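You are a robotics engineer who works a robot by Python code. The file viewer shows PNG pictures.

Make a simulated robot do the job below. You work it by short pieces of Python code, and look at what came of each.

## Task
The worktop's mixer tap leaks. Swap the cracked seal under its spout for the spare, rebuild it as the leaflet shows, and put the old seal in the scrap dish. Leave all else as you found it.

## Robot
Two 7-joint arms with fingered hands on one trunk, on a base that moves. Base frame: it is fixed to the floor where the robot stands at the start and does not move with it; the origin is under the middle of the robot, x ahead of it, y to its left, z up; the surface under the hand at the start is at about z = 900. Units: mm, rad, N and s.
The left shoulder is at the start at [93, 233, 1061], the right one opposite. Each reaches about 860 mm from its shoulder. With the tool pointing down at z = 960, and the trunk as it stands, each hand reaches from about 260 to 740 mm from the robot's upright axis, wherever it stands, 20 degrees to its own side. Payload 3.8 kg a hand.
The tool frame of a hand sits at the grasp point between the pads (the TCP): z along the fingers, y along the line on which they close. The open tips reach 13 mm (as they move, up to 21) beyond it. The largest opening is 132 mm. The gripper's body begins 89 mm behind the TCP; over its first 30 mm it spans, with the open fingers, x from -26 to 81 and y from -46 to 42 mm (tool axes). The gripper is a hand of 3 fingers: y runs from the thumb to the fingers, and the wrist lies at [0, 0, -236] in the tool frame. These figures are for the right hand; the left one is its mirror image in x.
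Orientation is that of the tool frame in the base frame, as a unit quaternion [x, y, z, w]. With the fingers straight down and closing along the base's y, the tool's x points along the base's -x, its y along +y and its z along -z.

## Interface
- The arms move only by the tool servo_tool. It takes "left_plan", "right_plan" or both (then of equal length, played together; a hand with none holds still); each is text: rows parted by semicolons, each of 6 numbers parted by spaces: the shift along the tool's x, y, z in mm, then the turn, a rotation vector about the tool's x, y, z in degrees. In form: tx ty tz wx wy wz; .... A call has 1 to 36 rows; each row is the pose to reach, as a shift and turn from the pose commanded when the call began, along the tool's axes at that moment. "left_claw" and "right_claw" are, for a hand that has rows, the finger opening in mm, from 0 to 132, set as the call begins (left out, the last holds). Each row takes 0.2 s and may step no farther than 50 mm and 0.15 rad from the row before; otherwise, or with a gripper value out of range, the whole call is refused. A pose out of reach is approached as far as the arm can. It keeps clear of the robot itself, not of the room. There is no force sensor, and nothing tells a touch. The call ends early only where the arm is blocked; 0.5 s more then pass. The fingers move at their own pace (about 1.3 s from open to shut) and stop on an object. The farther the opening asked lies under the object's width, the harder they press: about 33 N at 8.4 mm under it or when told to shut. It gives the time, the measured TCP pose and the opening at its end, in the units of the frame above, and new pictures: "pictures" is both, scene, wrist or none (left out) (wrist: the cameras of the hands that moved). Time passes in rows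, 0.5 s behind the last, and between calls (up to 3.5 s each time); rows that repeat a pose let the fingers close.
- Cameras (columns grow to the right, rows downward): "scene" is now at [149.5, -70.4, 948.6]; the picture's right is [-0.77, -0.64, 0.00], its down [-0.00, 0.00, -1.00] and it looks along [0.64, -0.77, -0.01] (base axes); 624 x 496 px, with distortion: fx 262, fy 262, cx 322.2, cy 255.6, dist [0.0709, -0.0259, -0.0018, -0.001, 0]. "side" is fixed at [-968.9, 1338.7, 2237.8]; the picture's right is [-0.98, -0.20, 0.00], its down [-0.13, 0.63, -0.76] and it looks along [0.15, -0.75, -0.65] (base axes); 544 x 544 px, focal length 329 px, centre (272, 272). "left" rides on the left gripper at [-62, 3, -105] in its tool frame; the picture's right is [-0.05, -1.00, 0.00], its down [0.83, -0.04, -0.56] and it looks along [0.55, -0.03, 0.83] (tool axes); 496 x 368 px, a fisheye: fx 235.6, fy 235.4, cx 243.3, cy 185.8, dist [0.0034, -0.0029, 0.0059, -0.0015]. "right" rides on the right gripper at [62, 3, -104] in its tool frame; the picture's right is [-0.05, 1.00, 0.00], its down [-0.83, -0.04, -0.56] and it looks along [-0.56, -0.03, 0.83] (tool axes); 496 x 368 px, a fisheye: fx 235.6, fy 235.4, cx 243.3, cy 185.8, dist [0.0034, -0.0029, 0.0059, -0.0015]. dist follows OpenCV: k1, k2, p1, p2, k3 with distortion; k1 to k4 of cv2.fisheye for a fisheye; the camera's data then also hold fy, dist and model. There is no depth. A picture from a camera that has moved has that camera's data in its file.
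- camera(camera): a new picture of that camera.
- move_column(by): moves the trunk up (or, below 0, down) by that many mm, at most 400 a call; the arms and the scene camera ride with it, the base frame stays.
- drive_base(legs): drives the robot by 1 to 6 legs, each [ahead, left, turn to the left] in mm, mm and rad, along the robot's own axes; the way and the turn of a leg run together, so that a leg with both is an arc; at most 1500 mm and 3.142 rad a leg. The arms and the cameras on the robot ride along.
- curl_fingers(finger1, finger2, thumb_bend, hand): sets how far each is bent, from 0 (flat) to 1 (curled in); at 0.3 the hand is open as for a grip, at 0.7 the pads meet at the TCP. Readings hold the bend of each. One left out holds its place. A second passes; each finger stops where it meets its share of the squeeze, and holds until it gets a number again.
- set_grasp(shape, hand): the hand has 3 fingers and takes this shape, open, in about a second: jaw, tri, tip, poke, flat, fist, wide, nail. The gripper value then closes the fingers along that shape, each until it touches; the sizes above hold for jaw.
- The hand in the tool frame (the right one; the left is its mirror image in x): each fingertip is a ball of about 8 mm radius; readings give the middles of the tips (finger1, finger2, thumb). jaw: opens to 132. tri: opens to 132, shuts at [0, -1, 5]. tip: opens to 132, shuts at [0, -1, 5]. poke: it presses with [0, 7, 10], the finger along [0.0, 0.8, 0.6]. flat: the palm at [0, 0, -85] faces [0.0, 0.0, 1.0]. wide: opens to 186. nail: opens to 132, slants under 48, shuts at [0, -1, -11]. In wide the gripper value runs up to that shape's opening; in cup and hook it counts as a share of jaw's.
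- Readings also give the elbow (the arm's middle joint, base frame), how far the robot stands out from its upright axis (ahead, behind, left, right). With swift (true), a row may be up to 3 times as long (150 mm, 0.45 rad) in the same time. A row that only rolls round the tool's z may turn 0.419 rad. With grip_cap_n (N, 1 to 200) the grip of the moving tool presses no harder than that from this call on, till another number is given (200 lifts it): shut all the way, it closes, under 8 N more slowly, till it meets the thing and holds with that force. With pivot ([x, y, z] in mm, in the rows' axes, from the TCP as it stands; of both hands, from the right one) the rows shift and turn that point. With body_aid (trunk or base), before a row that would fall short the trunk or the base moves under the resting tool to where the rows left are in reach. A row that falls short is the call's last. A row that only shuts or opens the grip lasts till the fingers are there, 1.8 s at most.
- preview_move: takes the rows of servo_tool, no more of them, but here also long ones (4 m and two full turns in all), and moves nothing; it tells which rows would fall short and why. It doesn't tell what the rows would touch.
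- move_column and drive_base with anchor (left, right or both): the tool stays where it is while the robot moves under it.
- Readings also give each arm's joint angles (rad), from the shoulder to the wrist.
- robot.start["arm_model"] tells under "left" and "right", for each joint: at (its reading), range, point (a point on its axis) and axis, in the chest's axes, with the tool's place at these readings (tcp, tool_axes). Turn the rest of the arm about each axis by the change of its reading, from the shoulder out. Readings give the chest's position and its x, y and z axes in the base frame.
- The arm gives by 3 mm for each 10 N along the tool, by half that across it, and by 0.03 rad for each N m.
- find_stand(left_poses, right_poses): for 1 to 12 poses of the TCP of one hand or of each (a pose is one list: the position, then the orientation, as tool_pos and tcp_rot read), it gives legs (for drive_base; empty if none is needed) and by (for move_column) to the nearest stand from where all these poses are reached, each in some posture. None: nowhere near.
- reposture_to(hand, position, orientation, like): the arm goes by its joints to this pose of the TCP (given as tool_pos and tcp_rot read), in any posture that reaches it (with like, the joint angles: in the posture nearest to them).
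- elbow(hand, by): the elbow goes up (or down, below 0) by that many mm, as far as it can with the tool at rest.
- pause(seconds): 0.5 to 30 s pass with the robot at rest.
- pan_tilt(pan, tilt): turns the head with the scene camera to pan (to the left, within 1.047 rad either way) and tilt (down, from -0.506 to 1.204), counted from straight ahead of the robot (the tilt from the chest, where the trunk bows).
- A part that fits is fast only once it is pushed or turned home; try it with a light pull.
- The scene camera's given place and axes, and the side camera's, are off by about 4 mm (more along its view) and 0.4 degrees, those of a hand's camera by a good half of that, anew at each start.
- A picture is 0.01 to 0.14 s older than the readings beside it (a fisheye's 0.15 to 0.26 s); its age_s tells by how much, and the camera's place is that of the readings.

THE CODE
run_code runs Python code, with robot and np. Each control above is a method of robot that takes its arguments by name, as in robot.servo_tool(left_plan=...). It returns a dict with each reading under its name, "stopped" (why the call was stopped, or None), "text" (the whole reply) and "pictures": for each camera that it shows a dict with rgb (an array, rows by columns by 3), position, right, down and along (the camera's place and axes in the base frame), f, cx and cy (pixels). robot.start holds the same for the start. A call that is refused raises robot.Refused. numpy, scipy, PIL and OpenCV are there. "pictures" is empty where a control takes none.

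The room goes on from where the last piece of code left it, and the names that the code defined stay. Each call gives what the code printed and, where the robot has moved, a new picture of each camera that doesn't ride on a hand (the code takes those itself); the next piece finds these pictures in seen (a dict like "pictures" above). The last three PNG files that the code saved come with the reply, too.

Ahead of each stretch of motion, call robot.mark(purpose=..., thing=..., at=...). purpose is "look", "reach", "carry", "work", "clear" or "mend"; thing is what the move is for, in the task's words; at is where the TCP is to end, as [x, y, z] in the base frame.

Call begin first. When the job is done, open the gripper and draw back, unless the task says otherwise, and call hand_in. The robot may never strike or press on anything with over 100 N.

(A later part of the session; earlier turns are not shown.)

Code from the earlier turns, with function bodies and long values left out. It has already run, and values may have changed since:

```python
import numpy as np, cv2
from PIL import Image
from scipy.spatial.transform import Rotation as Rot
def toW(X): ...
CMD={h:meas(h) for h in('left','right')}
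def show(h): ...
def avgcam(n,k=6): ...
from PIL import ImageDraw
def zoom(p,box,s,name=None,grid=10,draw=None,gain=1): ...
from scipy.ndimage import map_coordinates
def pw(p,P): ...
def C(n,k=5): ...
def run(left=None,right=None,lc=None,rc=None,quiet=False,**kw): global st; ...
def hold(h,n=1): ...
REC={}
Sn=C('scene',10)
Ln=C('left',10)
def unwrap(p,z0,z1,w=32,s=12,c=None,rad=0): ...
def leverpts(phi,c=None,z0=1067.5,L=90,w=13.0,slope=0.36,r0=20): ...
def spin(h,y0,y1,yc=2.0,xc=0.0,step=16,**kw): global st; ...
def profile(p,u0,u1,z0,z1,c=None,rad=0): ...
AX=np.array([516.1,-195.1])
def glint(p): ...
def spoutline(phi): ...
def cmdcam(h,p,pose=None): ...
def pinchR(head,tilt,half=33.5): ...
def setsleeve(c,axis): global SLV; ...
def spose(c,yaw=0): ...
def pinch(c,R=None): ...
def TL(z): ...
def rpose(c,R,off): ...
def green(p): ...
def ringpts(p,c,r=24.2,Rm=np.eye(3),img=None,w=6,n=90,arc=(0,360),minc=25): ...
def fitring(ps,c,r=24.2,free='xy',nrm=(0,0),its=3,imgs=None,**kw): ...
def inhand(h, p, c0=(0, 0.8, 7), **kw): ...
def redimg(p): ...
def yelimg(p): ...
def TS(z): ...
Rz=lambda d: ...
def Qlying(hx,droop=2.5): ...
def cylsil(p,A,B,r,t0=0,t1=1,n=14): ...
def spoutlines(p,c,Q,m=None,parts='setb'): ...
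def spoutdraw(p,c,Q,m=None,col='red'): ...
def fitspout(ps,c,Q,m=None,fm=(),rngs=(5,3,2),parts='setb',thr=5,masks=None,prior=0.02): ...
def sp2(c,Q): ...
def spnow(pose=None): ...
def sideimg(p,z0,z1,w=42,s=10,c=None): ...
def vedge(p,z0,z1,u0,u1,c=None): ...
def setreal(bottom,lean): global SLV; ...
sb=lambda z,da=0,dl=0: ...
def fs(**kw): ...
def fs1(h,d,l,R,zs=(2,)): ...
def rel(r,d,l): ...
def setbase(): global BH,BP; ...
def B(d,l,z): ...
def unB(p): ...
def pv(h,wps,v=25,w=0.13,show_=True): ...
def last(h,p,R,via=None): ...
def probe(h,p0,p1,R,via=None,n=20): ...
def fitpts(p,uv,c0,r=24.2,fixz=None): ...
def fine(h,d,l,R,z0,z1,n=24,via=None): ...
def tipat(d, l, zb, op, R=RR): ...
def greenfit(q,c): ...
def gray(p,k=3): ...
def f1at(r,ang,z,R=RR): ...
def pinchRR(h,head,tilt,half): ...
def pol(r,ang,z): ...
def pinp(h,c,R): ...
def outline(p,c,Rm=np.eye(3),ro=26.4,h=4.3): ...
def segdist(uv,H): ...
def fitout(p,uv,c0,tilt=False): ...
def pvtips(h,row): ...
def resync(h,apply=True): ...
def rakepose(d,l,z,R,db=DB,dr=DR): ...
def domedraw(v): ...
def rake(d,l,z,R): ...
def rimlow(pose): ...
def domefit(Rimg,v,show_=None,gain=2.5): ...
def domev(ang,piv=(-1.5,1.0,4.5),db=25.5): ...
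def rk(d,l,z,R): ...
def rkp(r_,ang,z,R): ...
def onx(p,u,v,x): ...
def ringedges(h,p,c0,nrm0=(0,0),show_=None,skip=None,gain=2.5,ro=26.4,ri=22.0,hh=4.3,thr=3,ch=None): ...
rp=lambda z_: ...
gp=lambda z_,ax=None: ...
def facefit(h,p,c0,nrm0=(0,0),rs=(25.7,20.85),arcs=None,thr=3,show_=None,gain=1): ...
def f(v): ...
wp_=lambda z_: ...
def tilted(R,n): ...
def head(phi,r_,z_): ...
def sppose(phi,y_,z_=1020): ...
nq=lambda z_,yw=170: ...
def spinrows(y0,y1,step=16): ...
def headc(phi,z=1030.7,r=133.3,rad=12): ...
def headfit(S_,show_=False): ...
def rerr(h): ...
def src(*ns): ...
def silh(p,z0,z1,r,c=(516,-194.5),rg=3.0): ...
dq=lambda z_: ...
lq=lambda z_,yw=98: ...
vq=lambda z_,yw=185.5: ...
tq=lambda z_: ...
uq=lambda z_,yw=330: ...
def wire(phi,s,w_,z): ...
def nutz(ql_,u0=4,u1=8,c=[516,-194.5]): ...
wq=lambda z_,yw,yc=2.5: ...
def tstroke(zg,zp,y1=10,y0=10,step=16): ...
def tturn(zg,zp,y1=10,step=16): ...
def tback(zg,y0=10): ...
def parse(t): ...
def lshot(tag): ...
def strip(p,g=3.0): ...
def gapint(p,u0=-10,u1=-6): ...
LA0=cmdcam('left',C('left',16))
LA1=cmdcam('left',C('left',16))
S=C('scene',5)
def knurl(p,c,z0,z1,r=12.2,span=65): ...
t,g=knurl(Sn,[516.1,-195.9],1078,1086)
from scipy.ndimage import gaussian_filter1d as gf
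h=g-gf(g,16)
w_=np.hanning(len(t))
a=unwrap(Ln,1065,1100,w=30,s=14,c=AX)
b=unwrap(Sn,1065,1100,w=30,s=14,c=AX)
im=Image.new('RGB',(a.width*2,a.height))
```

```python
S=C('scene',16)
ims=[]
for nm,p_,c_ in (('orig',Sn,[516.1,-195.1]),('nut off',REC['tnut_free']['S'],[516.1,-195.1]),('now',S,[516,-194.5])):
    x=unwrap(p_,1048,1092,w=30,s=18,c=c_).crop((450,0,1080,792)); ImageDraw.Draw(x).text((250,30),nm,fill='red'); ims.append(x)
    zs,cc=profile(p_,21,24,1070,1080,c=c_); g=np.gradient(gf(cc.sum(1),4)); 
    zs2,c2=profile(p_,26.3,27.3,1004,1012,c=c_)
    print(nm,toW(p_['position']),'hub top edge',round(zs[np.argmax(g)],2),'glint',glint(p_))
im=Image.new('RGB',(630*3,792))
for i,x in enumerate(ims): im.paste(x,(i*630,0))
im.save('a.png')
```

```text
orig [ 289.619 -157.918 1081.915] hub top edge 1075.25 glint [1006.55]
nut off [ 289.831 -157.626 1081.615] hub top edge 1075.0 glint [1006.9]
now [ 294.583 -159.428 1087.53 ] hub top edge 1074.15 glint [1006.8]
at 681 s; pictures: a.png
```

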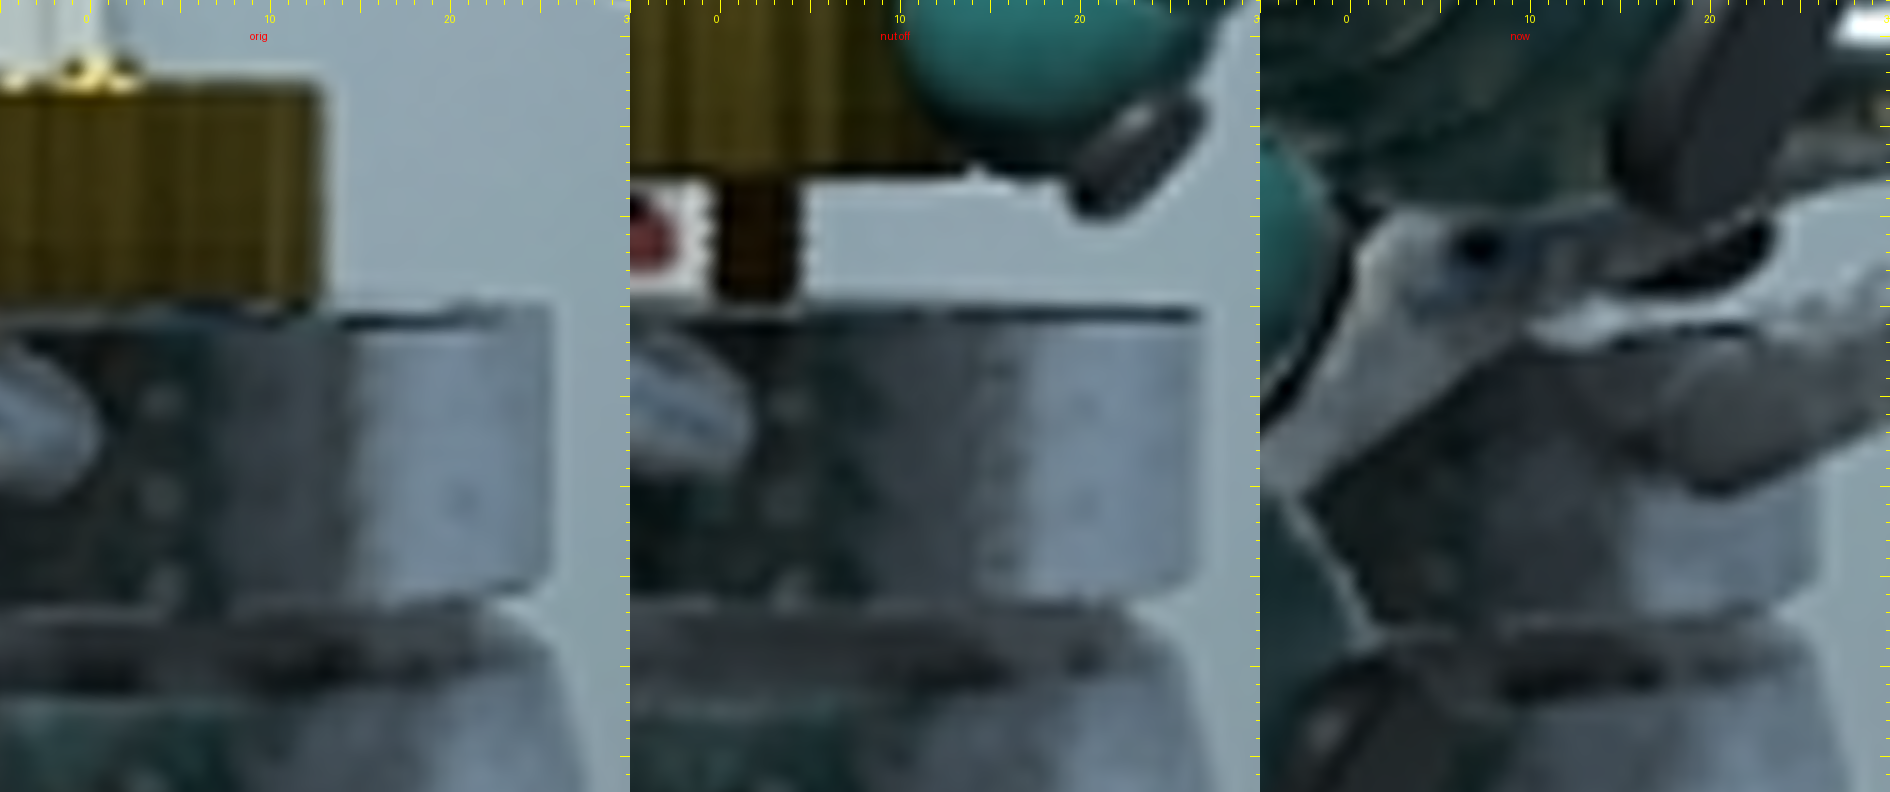

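```python
run(right=hold('right',1),quiet=True)
RA=avgcam('right',24); LA0=cmdcam('left',C('left',24)); mA=rerr('right')
p0,R0=CMD['right']; piv=p0+R0@[0,2.6,0]
rot=lambda d_:(piv-(R0@Rot.from_euler('z',d_,degrees=True).as_matrix())@[0,2.6,0],R0@Rot.from_euler('z',d_,degrees=True).as_matrix())
run(right=[rot(3.75),rot(7.5),rot(7.5)])
RB_=avgcam('right',24); LA1=cmdcam('left',C('left',24)); print(mA,rerr('right'))
def enh(p,box,s):
    a=p['rgb'].astype(np.float32)[box[1]:box[3],box[0]:box[2],0]; a=cv2.resize(a,None,fx=s,fy=s,interpolation=cv2.INTER_CUBIC)
    h=a-cv2.GaussianBlur(a,(0,0),3*s); return Image.fromarray(np.clip(128+h*14,0,255).astype(np.uint8)).convert('RGB')
box=(215,125,280,195)
ims=[zoom(RA,box,9,gain=1.5),zoom(RB_,box,9,gain=1.5),enh(RA,box,9),enh(RB_,box,9)]
w_,h_=ims[0].size; im=Image.new('RGB',(2*w_,2*h_))
for i,x in enumerate(ims): im.paste(x,((i%2)*w_,(i//2)*h_))
im.save('b.png')
a,b=strip(LA0,2.5),strip(LA1,2.5)
im=Image.new('RGB',(a.width,a.height*2)); im.paste(a,(0,0)); im.paste(b,(0,a.height)); im.save('a.png')
for p_ in (LA0,LA1):
    t,g=knurl(p_,[517.3,-194.2],1078.5,1085,span=55); h=g-gf(g,12); print(np.round(h[10:130:3],1))
```

```text
t 681.9 rows 3
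right pos [ 519.3 -194.  1091. ] err [-0.2 -0.   1.3] rot err(W,deg) [-0.04  0.16  0.11] open 18.7 jaw 
   tips [[12.5, 15.2, 4.3], [-12.7, 14.6, 3.7], [-0.1, -14.6, 2.0]] J [1.939, 0.853, -1.388, 1.717, -1.21, 1.562, 1.094] elbow [ 404. -470. 1319.]
[-0.05  -0.103  0.164] [-0.042  0.156  0.113]
[ 0.6  0.8  1.   1.1  1.2  1.2  1.1  0.9  0.7  0.3 -0.2 -0.7 -1.1 -1.2
 -1.  -0.5 -0.2  0.   0.1  0.   0.1  0.2  0.4  0.7  1.   1.2  1.3  1.1
  1.   0.9  0.8  0.6  0.1 -0.5 -1.  -1.2 -1.1 -0.8 -0.4 -0.1]
[ 1.1  1.1  0.9  0.5 -0.1 -0.6 -1.  -1.2 -0.9 -0.4  0.3  1.   1.5  1.8
  1.9  1.7  1.2  0.6  0.2  0.  -0.  -0.   0.1  0.2  0.3  0.3  0.2 -0.1
 -0.6 -1.  -1.1 -0.9 -0.6 -0.4 -0.5 -0.7 -0.8 -0.6 -0.3  0.1]
at 682 s; pictures: scene, side, b.png, a.png
```

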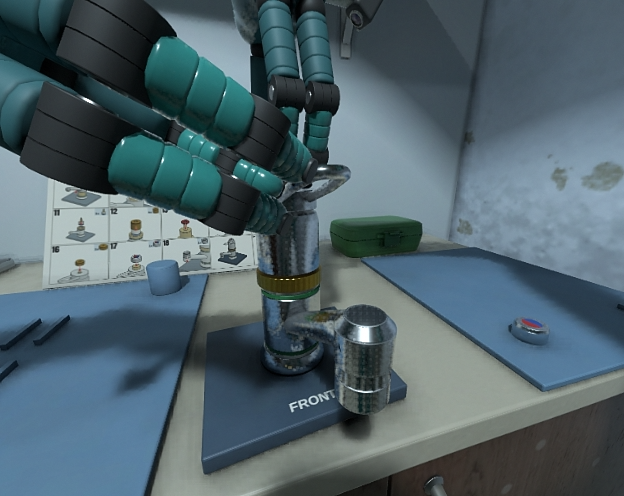

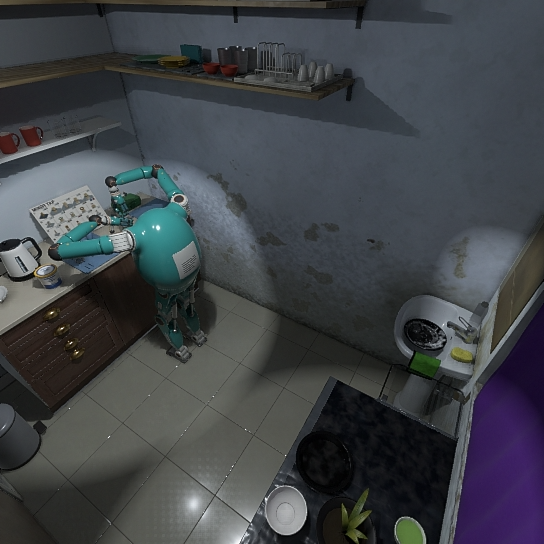

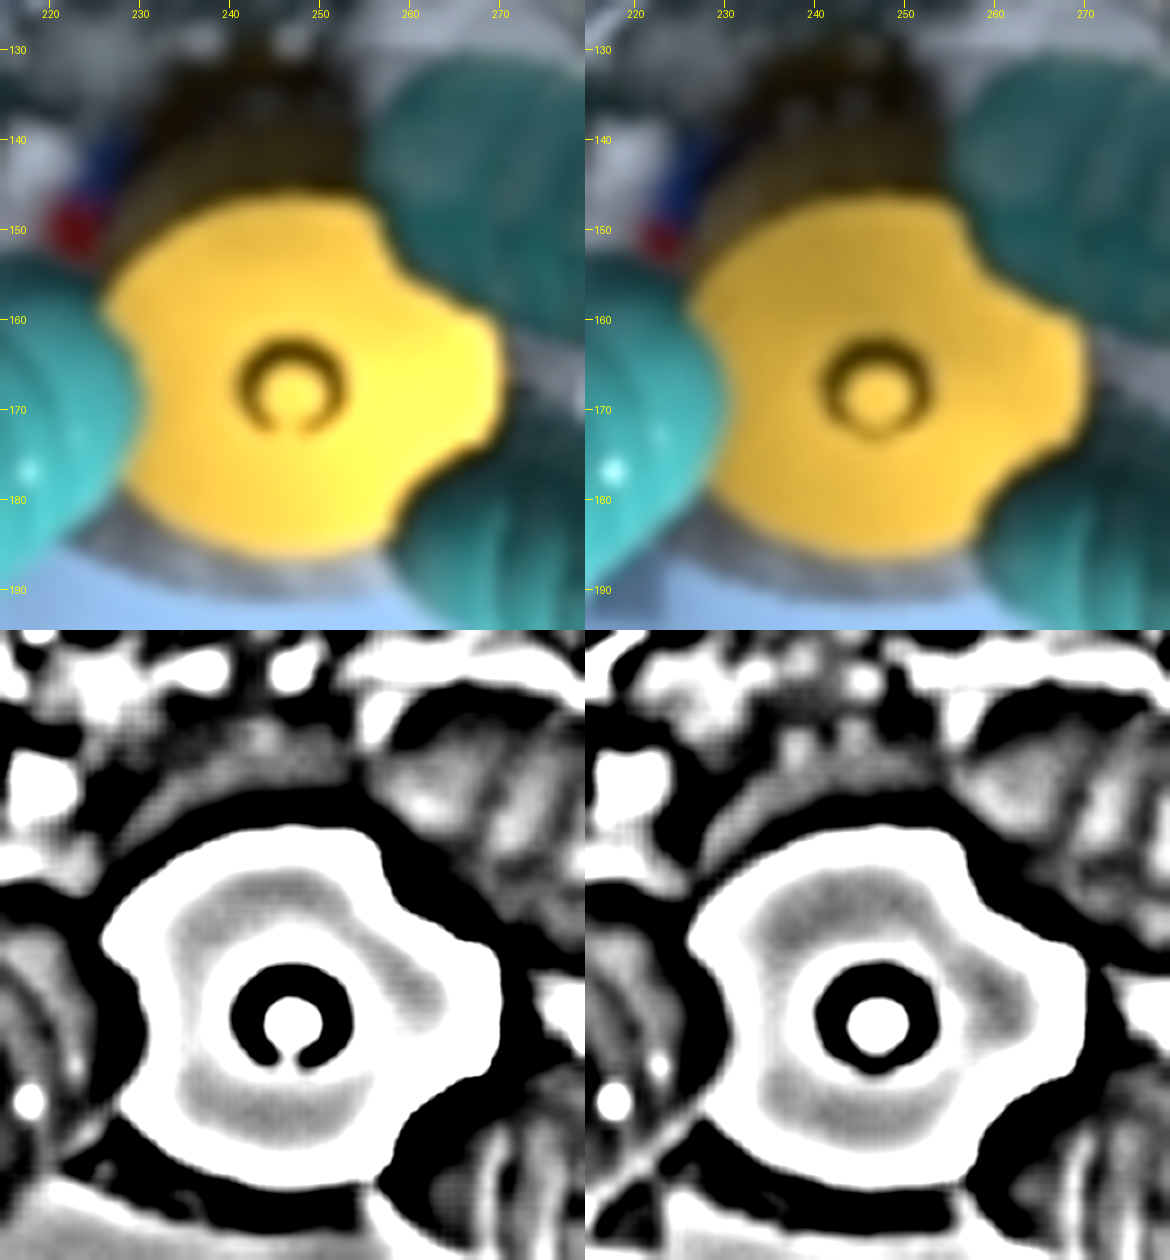

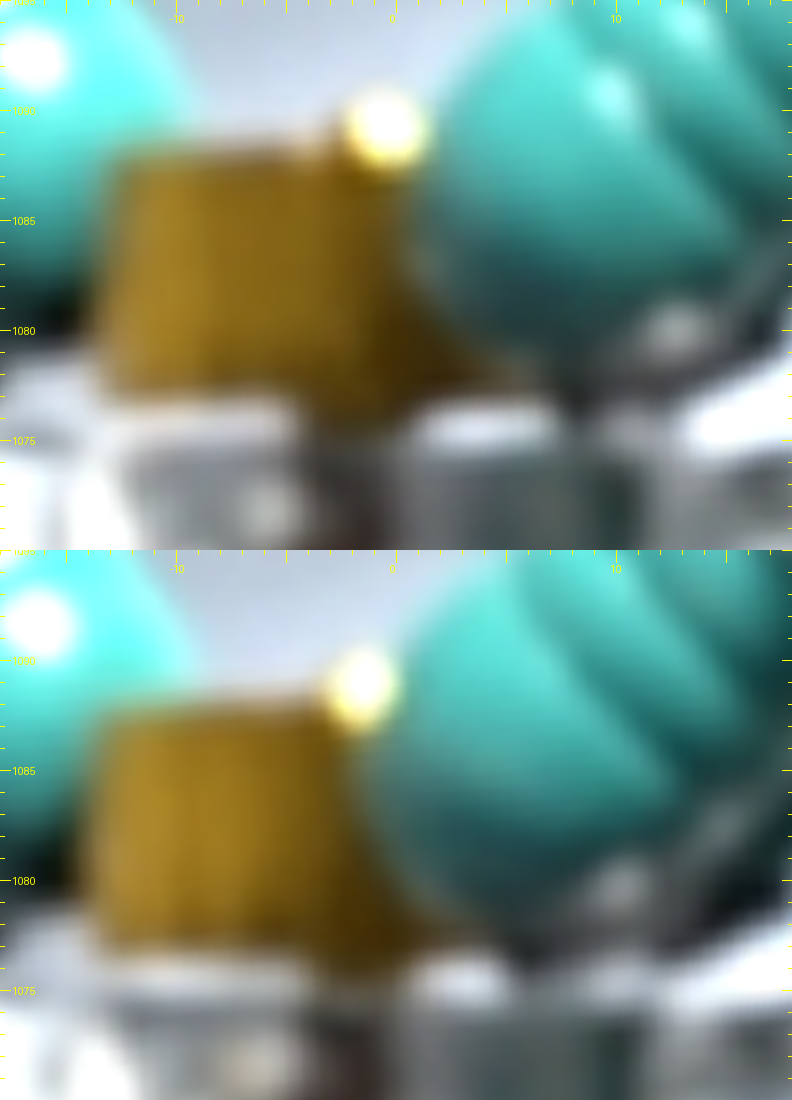

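```python
p0,R0=CMD['right']
run(right=[(p0-[0,0,0.6],R0),(p0-[0,0,1.1],R0)],quiet=True)
spin('right',100,10,2.6,0,step=12)
LA1=cmdcam('left',C('left',16)); print(nutz(LA1,-8,-5),gapint(LA1,2,6)); show('left')
Rr=C('right',6)
a=strip(LA1,2.0); b=zoom(Rr,(150,0,350,200),4)
im=Image.new('RGB',(a.width+b.width,b.height)); im.paste(a,(0,0)); im.paste(b,(a.width,0)); im.save('a.png')
```

```text
t 684.5 None []
right pos [ 517.1 -196.2 1089.8] err [-0.3  0.8  1.2] rot err(W,deg) [ 0.36 -0.02 -0.1 ] open 18.7 jaw 
   tips [[12.5, 15.2, 4.3], [-12.7, 14.6, 3.7], [-0.1, -14.6, 2.0]] J [2.075, 0.88, -1.576, 1.737, -1.108, 1.433, 2.62] elbow [ 392. -467. 1353.]
('up', array([1070.45, 1074.5 , 1087.95, 1103.55]), 'down', array([1073.  , 1076.45, 1093.6 ])) (0.0146, np.float64(1073.4))
left pos [ 424.1 -169.7 1084.5] err [-1.5 -0.6  0.1] rot err(W,deg) [-0.09 -0.2   0.1 ] open 29.0 jaw 
   tips [[-12.4, 23.0, 5.2], [11.5, 21.9, 5.5], [-0.3, -23.5, 3.9]] J [1.262, 1.094, -1.0, 2.283, -1.377, 0.59, 1.326] elbow [ 358.  331. 1168.]
at 684 s; pictures: scene, side, a.png
```

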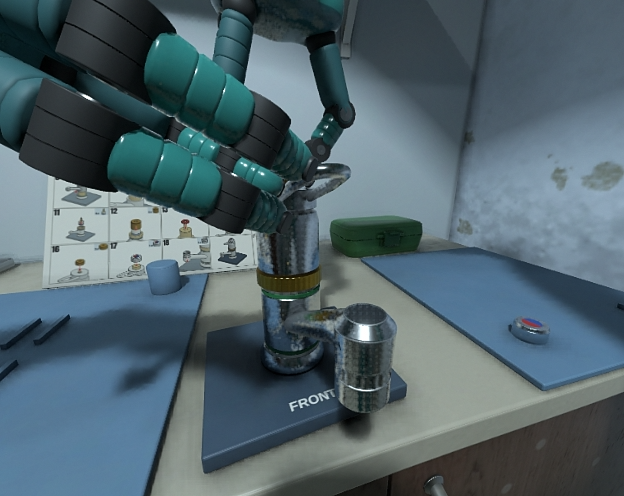

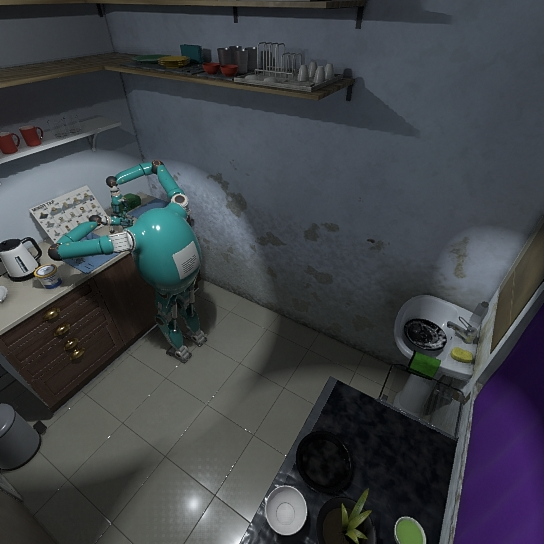

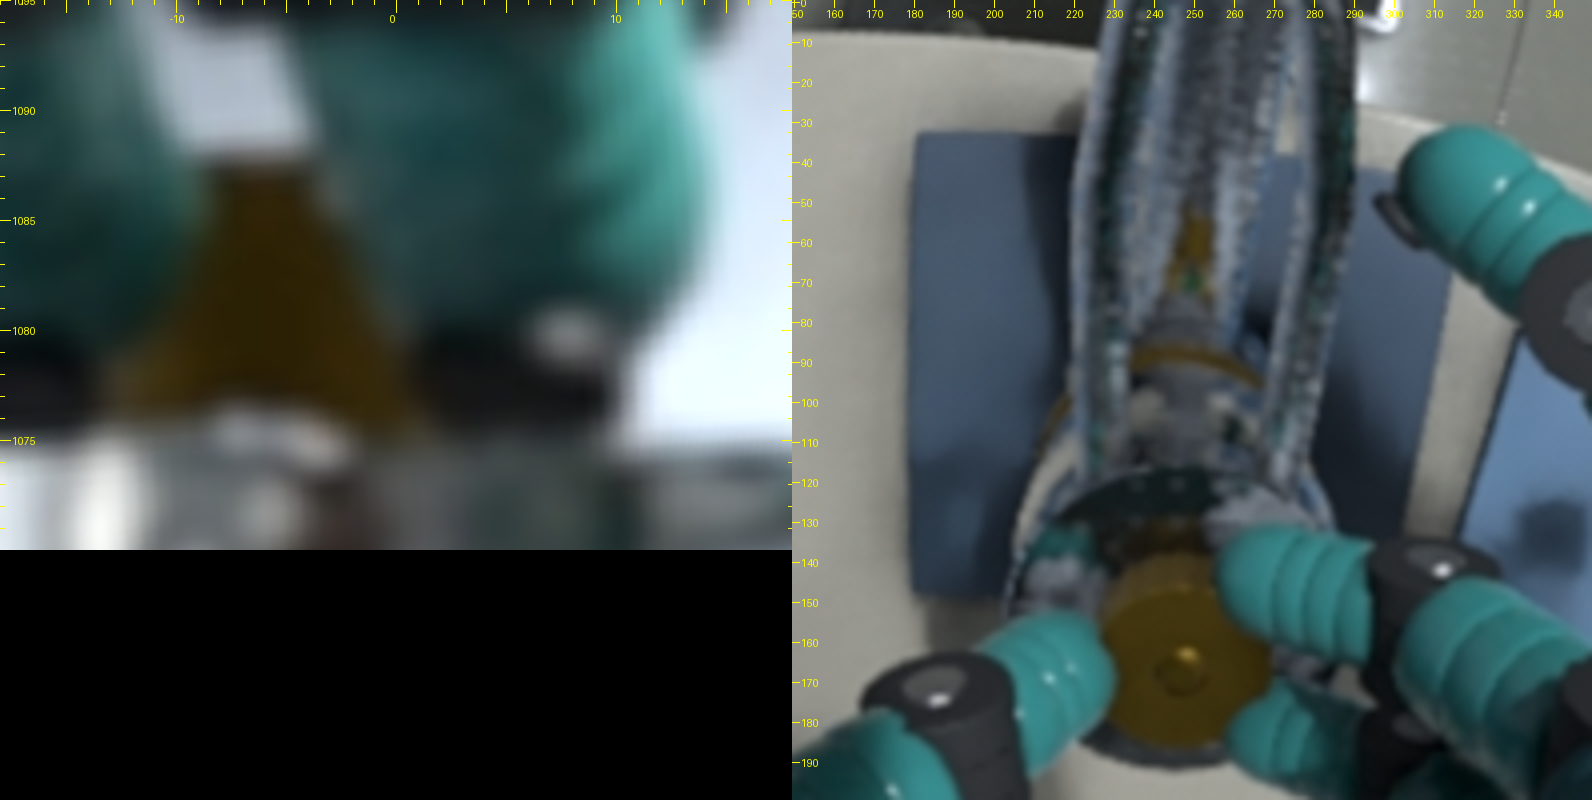

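```python
tback(1093.2)
LF=cmdcam('left',C('left',24)); print(gapint(LF,2,6),gapint(LF,-10,-6))
strip(LF,2.0).save('a.png')
```

```text
free ('up', array([1074.2 , 1087.55]), 'down', array([1076.65, 1101.9 ])) ('up', array([1087.9]), 'down', array([1073.05, 1076.1 , 1102.95]))
(0.0816, np.float64(1075.5)) (0.0384, np.float64(1072.5))
at 690 s; pictures: scene, side, b.png, a.png
```

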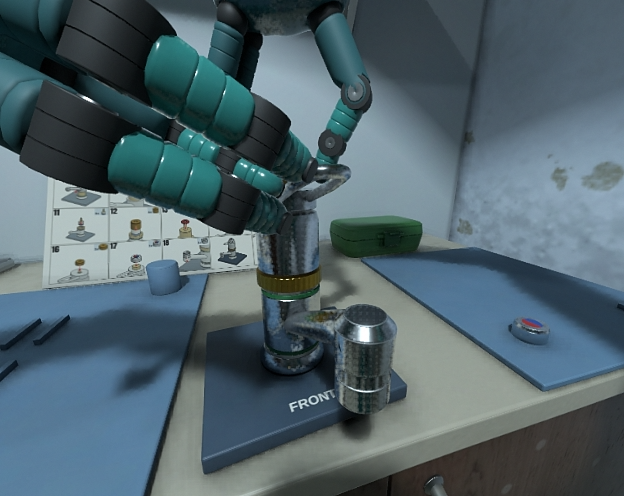

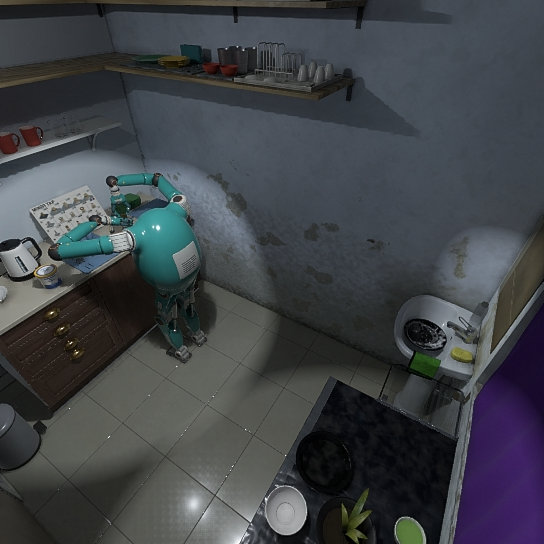

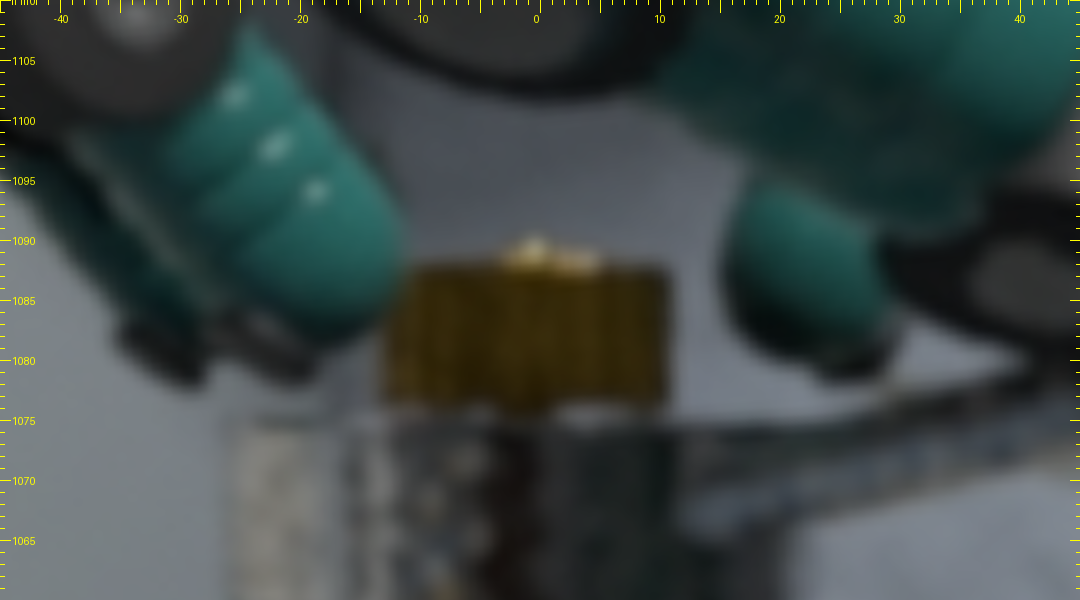

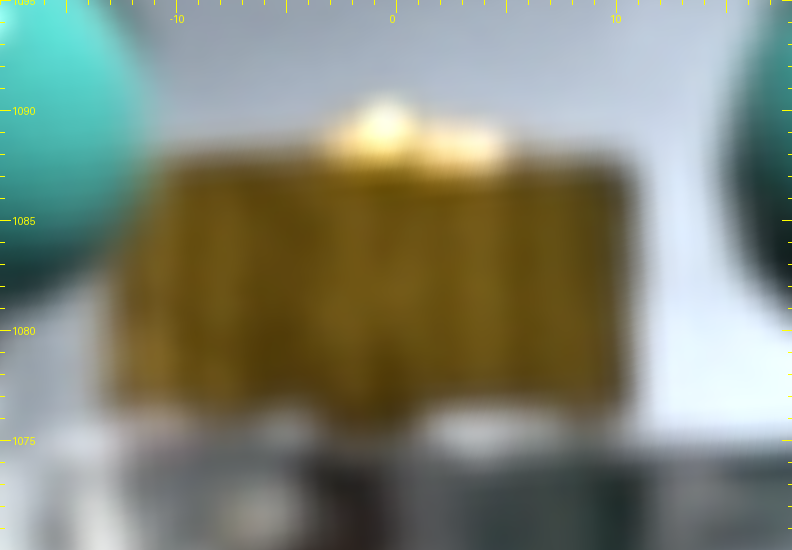

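```python
run(right=[wq(1093.4,330)]*3,rc=14,quiet=True)
run(right=[wq(1091.6,330),wq(1089.6,330),wq(1089.3,330),wq(1089.3,330)])
LA0=cmdcam('left',C('left',10))
spin('right',330,130,2.6,0)
LA1=cmdcam('left',C('left',16)); print(nutz(LA1,-8,-5),gapint(LA1,2,6)); show('left')
a,b=strip(LA0,2),strip(LA1,2)
im=Image.new('RGB',(a.width,a.height*2)); im.paste(a,(0,0)); im.paste(b,(0,a.height)); im.save('a.png')
S=C('scene',5); zoom(S,(230,120,370,240),7,'b.png')
```

```text
t 692.7 rows 4
right pos [ 516.  -196.2 1097.2] err [0.3 0.5 7.9] rot err(W,deg) [ 0.21 -0.25 -0.07] open 16.3 jaw 
   tips [[11.6, 14.2, 4.2], [-11.8, 12.2, 3.8], [0.0, -9.0, 0.1]] J [1.71, 0.785, -1.038, 1.728, -1.381, 1.808, -2.841] elbow [ 423. -469. 1255.]
t 695.9 None []
right pos [ 520.7 -194.6 1096.4] err [ 1.8 -1.9  7.1] rot err(W,deg) [ 0.16 -0.75  0.45] open 15.7 jaw 
   tips [[12.5, 8.8, 2.6], [-11.7, 16.4, 5.0], [0.2, -9.3, 0.3]] J [1.901, 0.848, -1.309, 1.717, -1.246, 1.616, 0.583] elbow [ 410. -473. 1310.]
('up', array([1070.5 , 1087.95, 1095.55]), 'down', array([1073.15, 1075.95, 1090.65, 1091.3 , 1102.6 ])) (0.0259, np.float64(1074.4))
left pos [ 423.7 -170.5 1085.3] err [-1.9 -1.4  0.9] rot err(W,deg) [-0.06 -0.15  0.18] open 29.0 jaw 
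   tips [[-12.4, 23.0, 5.2], [11.5, 21.9, 5.5], [-0.3, -23.5, 3.9]] J [1.262, 1.094, -1.0, 2.283, -1.377, 0.59, 1.325] elbow [ 353.  329. 1170.]
at 696 s; pictures: scene, side, a.png, b.png
```

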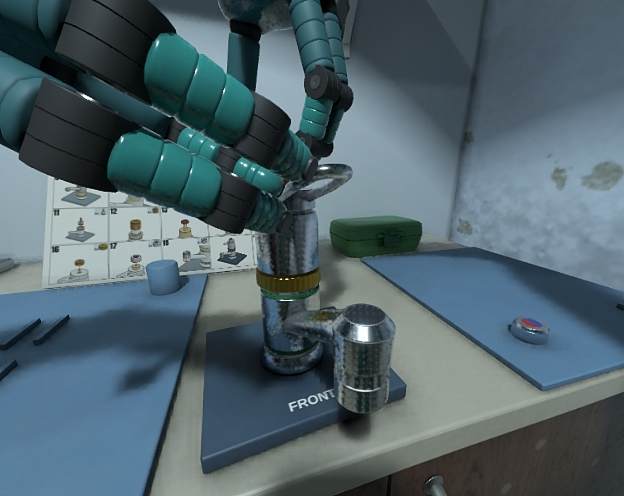

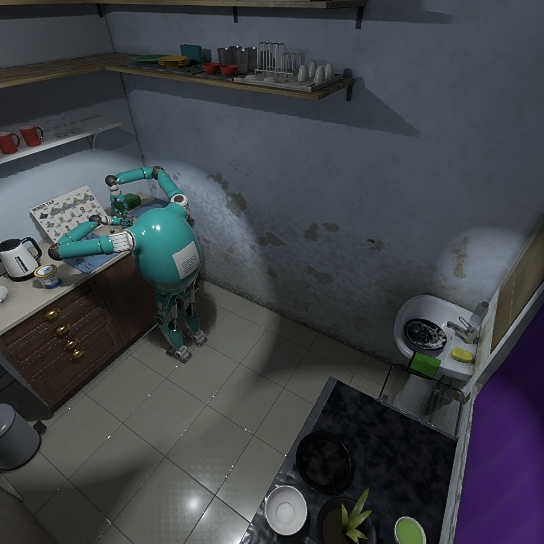

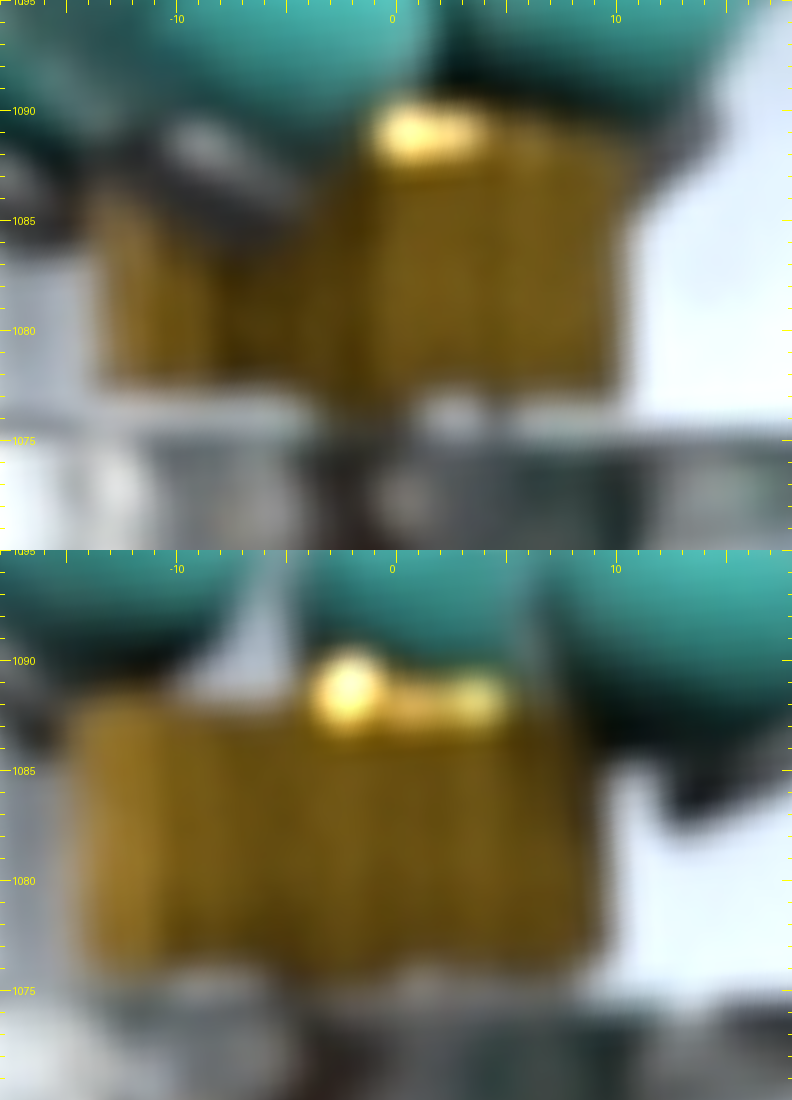

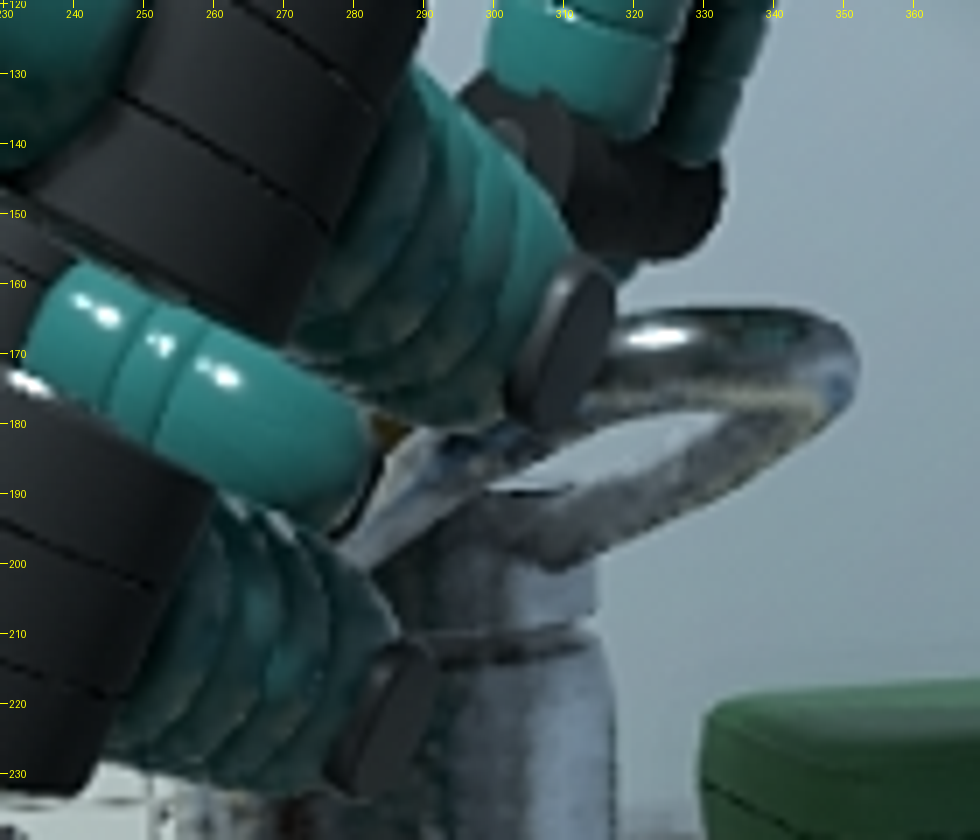

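```python
def phase(p_,c=None):
    # centre from the silhouette, then the knurl's phase
    s_,e=silh(p_,1078,1083,12.2,c=(516,-194.5),rg=2.5); cc=np.array([516,-194.5])+s_[2]*e
    t,g=knurl(p_,cc,1078,1084,span=50); h=g-gf(g,14); w_=np.hanning(len(t))
    z=(h*w_*np.exp(-1j*24*np.radians(t))).sum(); return s_,round(abs(z),1),round(-np.degrees(np.angle(z))/24,2)
def small(d):
    p0,R0=CMD['right']; piv=p0+R0@[0,2.6,0]
    rot=lambda d_:(piv-(R0@Rot.from_euler('z',d_,degrees=True).as_matrix())@[0,2.6,0],R0@Rot.from_euler('z',d_,degrees=True).as_matrix())
    run(right=[rot(d/2),rot(d),rot(d)])
run(right=hold('right',1),quiet=True)
LA0=cmdcam('left',C('left',24))
small(6)
LA1=cmdcam('left',C('left',24)); print(phase(LA0),phase(LA1),phase(LF))
a,b=strip(LA0,2.5),strip(LA1,2.5)
im=Image.new('RGB',(a.width,a.height*2)); im.paste(a,(0,0)); im.paste(b,(0,a.height)); im.save('a.png')
```

```text
t 696.8 rows 3
right pos [ 521.5 -196.2 1096.4] err [ 2.4 -3.2  7.1] rot err(W,deg) [ 0.12 -0.76  0.47] open 15.9 jaw 
   tips [[12.5, 8.8, 2.6], [-11.7, 17.8, 4.6], [0.2, -9.3, 0.3]] J [1.906, 0.853, -1.318, 1.721, -1.244, 1.607, 0.686] elbow [ 410. -474. 1310.]
(array([-13.83,   9.93,  -1.95]), np.float64(31.4), np.float64(-1.83)) (array([-13.78,   9.93,  -1.93]), np.float64(17.4), np.float64(-2.2)) (array([-12.93,  10.83,  -1.05]), np.float64(42.4), np.float64(-6.57))
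at 697 s; pictures: scene, side, a.png
```

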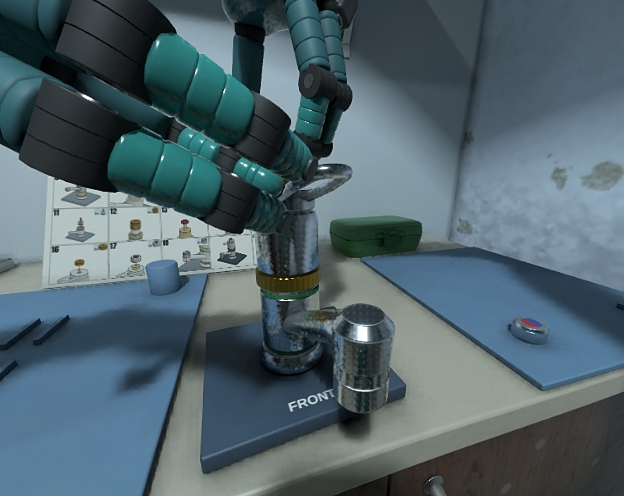

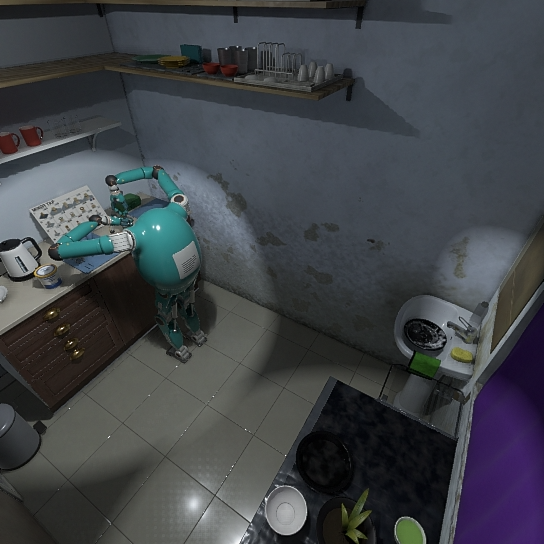

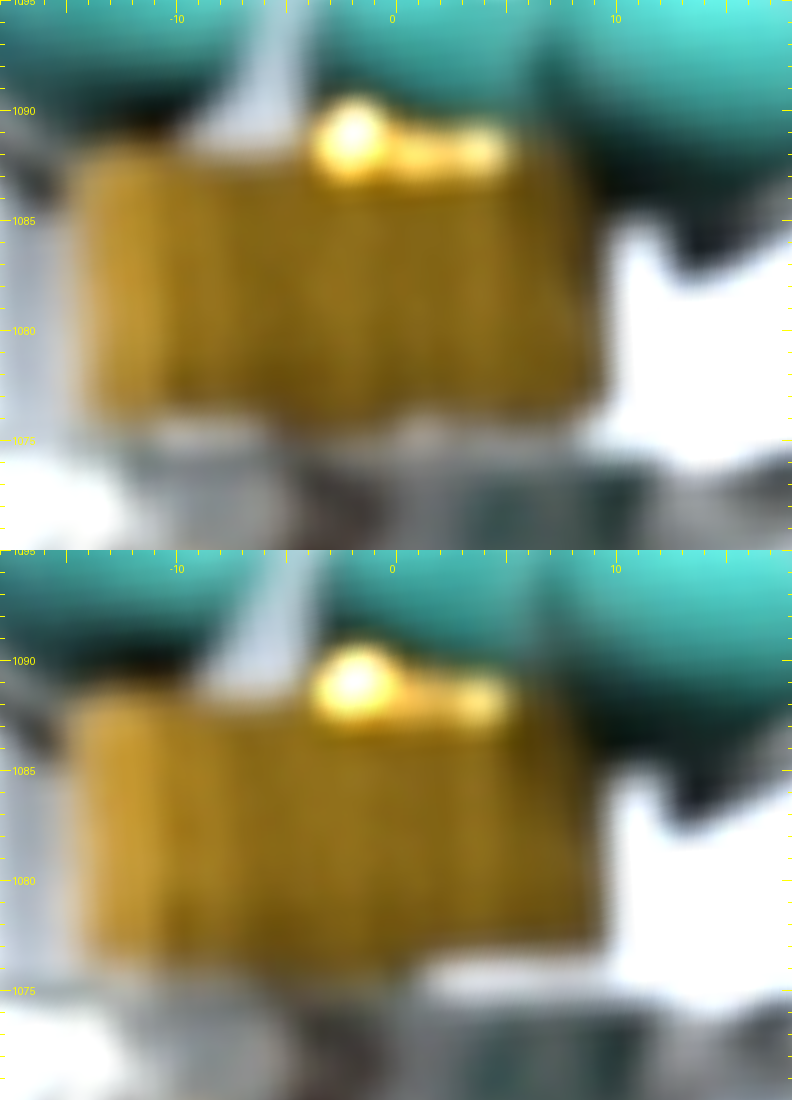

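```python
run(right=[wq(1093,124),wq(1094,124),wq(1092.5,124),wq(1091,124),wq(1091,124)],rc=32,quiet=True)
LF2=cmdcam('left',C('left',24)); print('free',phase(LF2),nutz(LF2,-8,-5),gapint(LF2,2,6))
run(right=[wq(1091,124),wq(1090.6,124),wq(1089.6,124),wq(1089.3,124),wq(1089.3,124)],rc=11)
LA0=cmdcam('left',C('left',24))
small(7)
LA1=cmdcam('left',C('left',24))
def phase2(p_,u0=-1.3,lo=-45,hi=10):
    zs,cc_=profile(p_,-4,2,1088.6,1090,c=[516,-194.5])
    o=toW(p_['position']); d=np.array([516,-194.5])-o[:2]; d/=np.linalg.norm(d); e=np.array([d[1],-d[0]])
    t,g=knurl(p_,np.array([516,-194.5])+u0*e,1078,1084,span=60); h=g-gf(g,14); return t,h
ims=[strip(x,2.5) for x in (LF2,LA0,LA1)]
im=Image.new('RGB',(ims[0].width,ims[0].height*3))
for i,x in enumerate(ims): im.paste(x,(0,i*x.height))
im.save('a.png')
```

```text
free (array([-13.48,  12.43,  -0.53]), np.float64(47.9), np.float64(-4.46)) ('up', array([1073.55, 1087.15]), 'down', array([1075.25, 1102.55])) (0.0366, np.float64(1074.1))
t 700.2 rows 5
right pos [ 518.9 -194.5 1088.8] err [-0.1 -1.4 -0.5] rot err(W,deg) [-0.07 -0.22  0.15] open 21.8 jaw 
   tips [[11.9, 13.2, 3.2], [-12.9, 17.0, 4.3], [-0.4, -15.5, 2.2]] J [1.895, 0.846, -1.325, 1.726, -1.246, 1.6, 0.695] elbow [ 411. -469. 1308.]
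t 700.9 rows 3
right pos [ 518.9 -194.9 1088.6] err [-0.2 -1.5 -0.7] rot err(W,deg) [-0.36  0.02  0.31] open 21.7 jaw 
   tips [[11.7, 11.7, 2.6], [-12.9, 17.0, 4.3], [-0.4, -15.5, 2.2]] J [1.904, 0.845, -1.337, 1.721, -1.239, 1.599, 0.81] elbow [ 408. -469. 1309.]
at 701 s; pictures: scene, side, a.png
```

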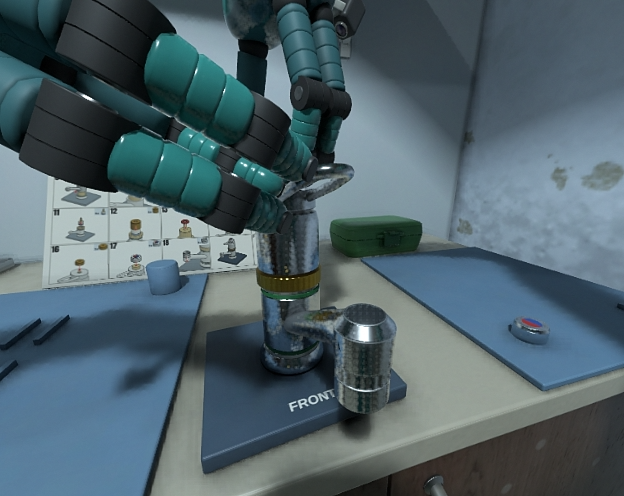

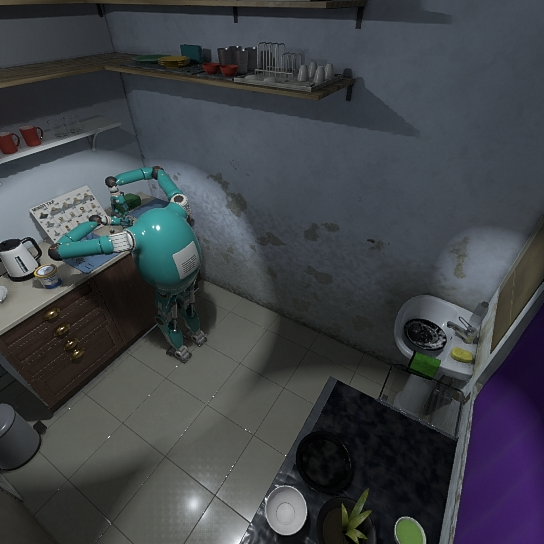

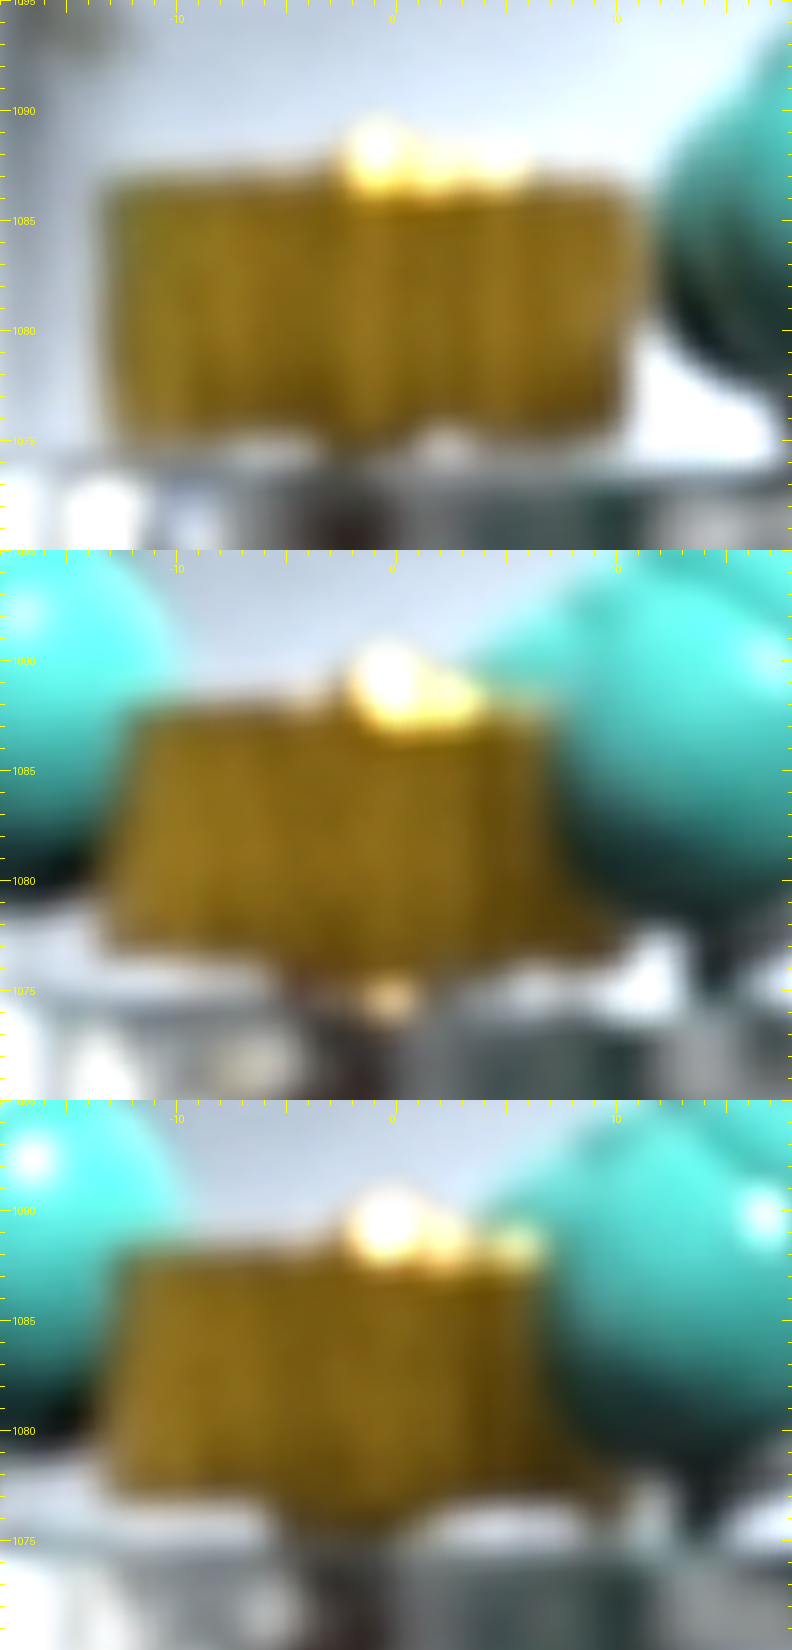

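```python
spin('right',117,92,2.6,0,step=6)
run(right=[wq(1090.5,92),wq(1093,92),wq(1100,92),wq(1110,92),wq(1114,92),wq(1114,92)],rc=42)
LF3=cmdcam('left',C('left',24)); print('free',phase(LF3),nutz(LF3,-8,-5),gapint(LF3,2,6))
ims=[strip(x,2.2) for x in (LF2,LF3)]
im=Image.new('RGB',(ims[0].width,ims[0].height*2))
for i,x in enumerate(ims): im.paste(x,(0,i*x.height))
im.save('a.png')
Rr=C('right',8); q=cmdcam('right',Rr)
zoom(q,(150,20,430,240),4,'b.png',draw=[(leverpts(185,[516.9,-194.8],slope=.29,z0=1068.5),'lime'),(leverpts(188,[516.9,-194.8],slope=.29,z0=1068.5),'red')])
```

```text
t 702.4 None []
right pos [ 517.9 -194.8 1088.4] err [-1.5 -0.4 -0.9] rot err(W,deg) [-0.25  0.45  0.27] open 21.6 jaw 
   tips [[11.7, 11.7, 2.6], [-12.9, 17.0, 4.3], [-0.4, -15.5, 2.2]] J [1.943, 0.853, -1.396, 1.717, -1.204, 1.562, 1.229] elbow [ 405. -469. 1323.]
t 703.7 rows 6
right pos [ 518.1 -194.3 1114.6] err [-1.2  0.1  0.6] rot err(W,deg) [-0.13  0.22  0.2 ] open 41.5 jaw 
   tips [[12.5, 27.9, 5.6], [-11.8, 29.1, 5.3], [0.5, -28.8, 4.1]] J [1.976, 0.857, -1.374, 1.688, -1.173, 1.6, 1.218] elbow [ 402. -467. 1332.]
free (array([-13.73,  10.18,  -1.78]), np.float64(11.5), np.float64(-7.01)) ('up', array([1074.45, 1087.95]), 'down', array([1076.05, 1102.55])) (0.0693, np.float64(1075.0))
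at 704 s; pictures: scene, side, a.png, b.png
```

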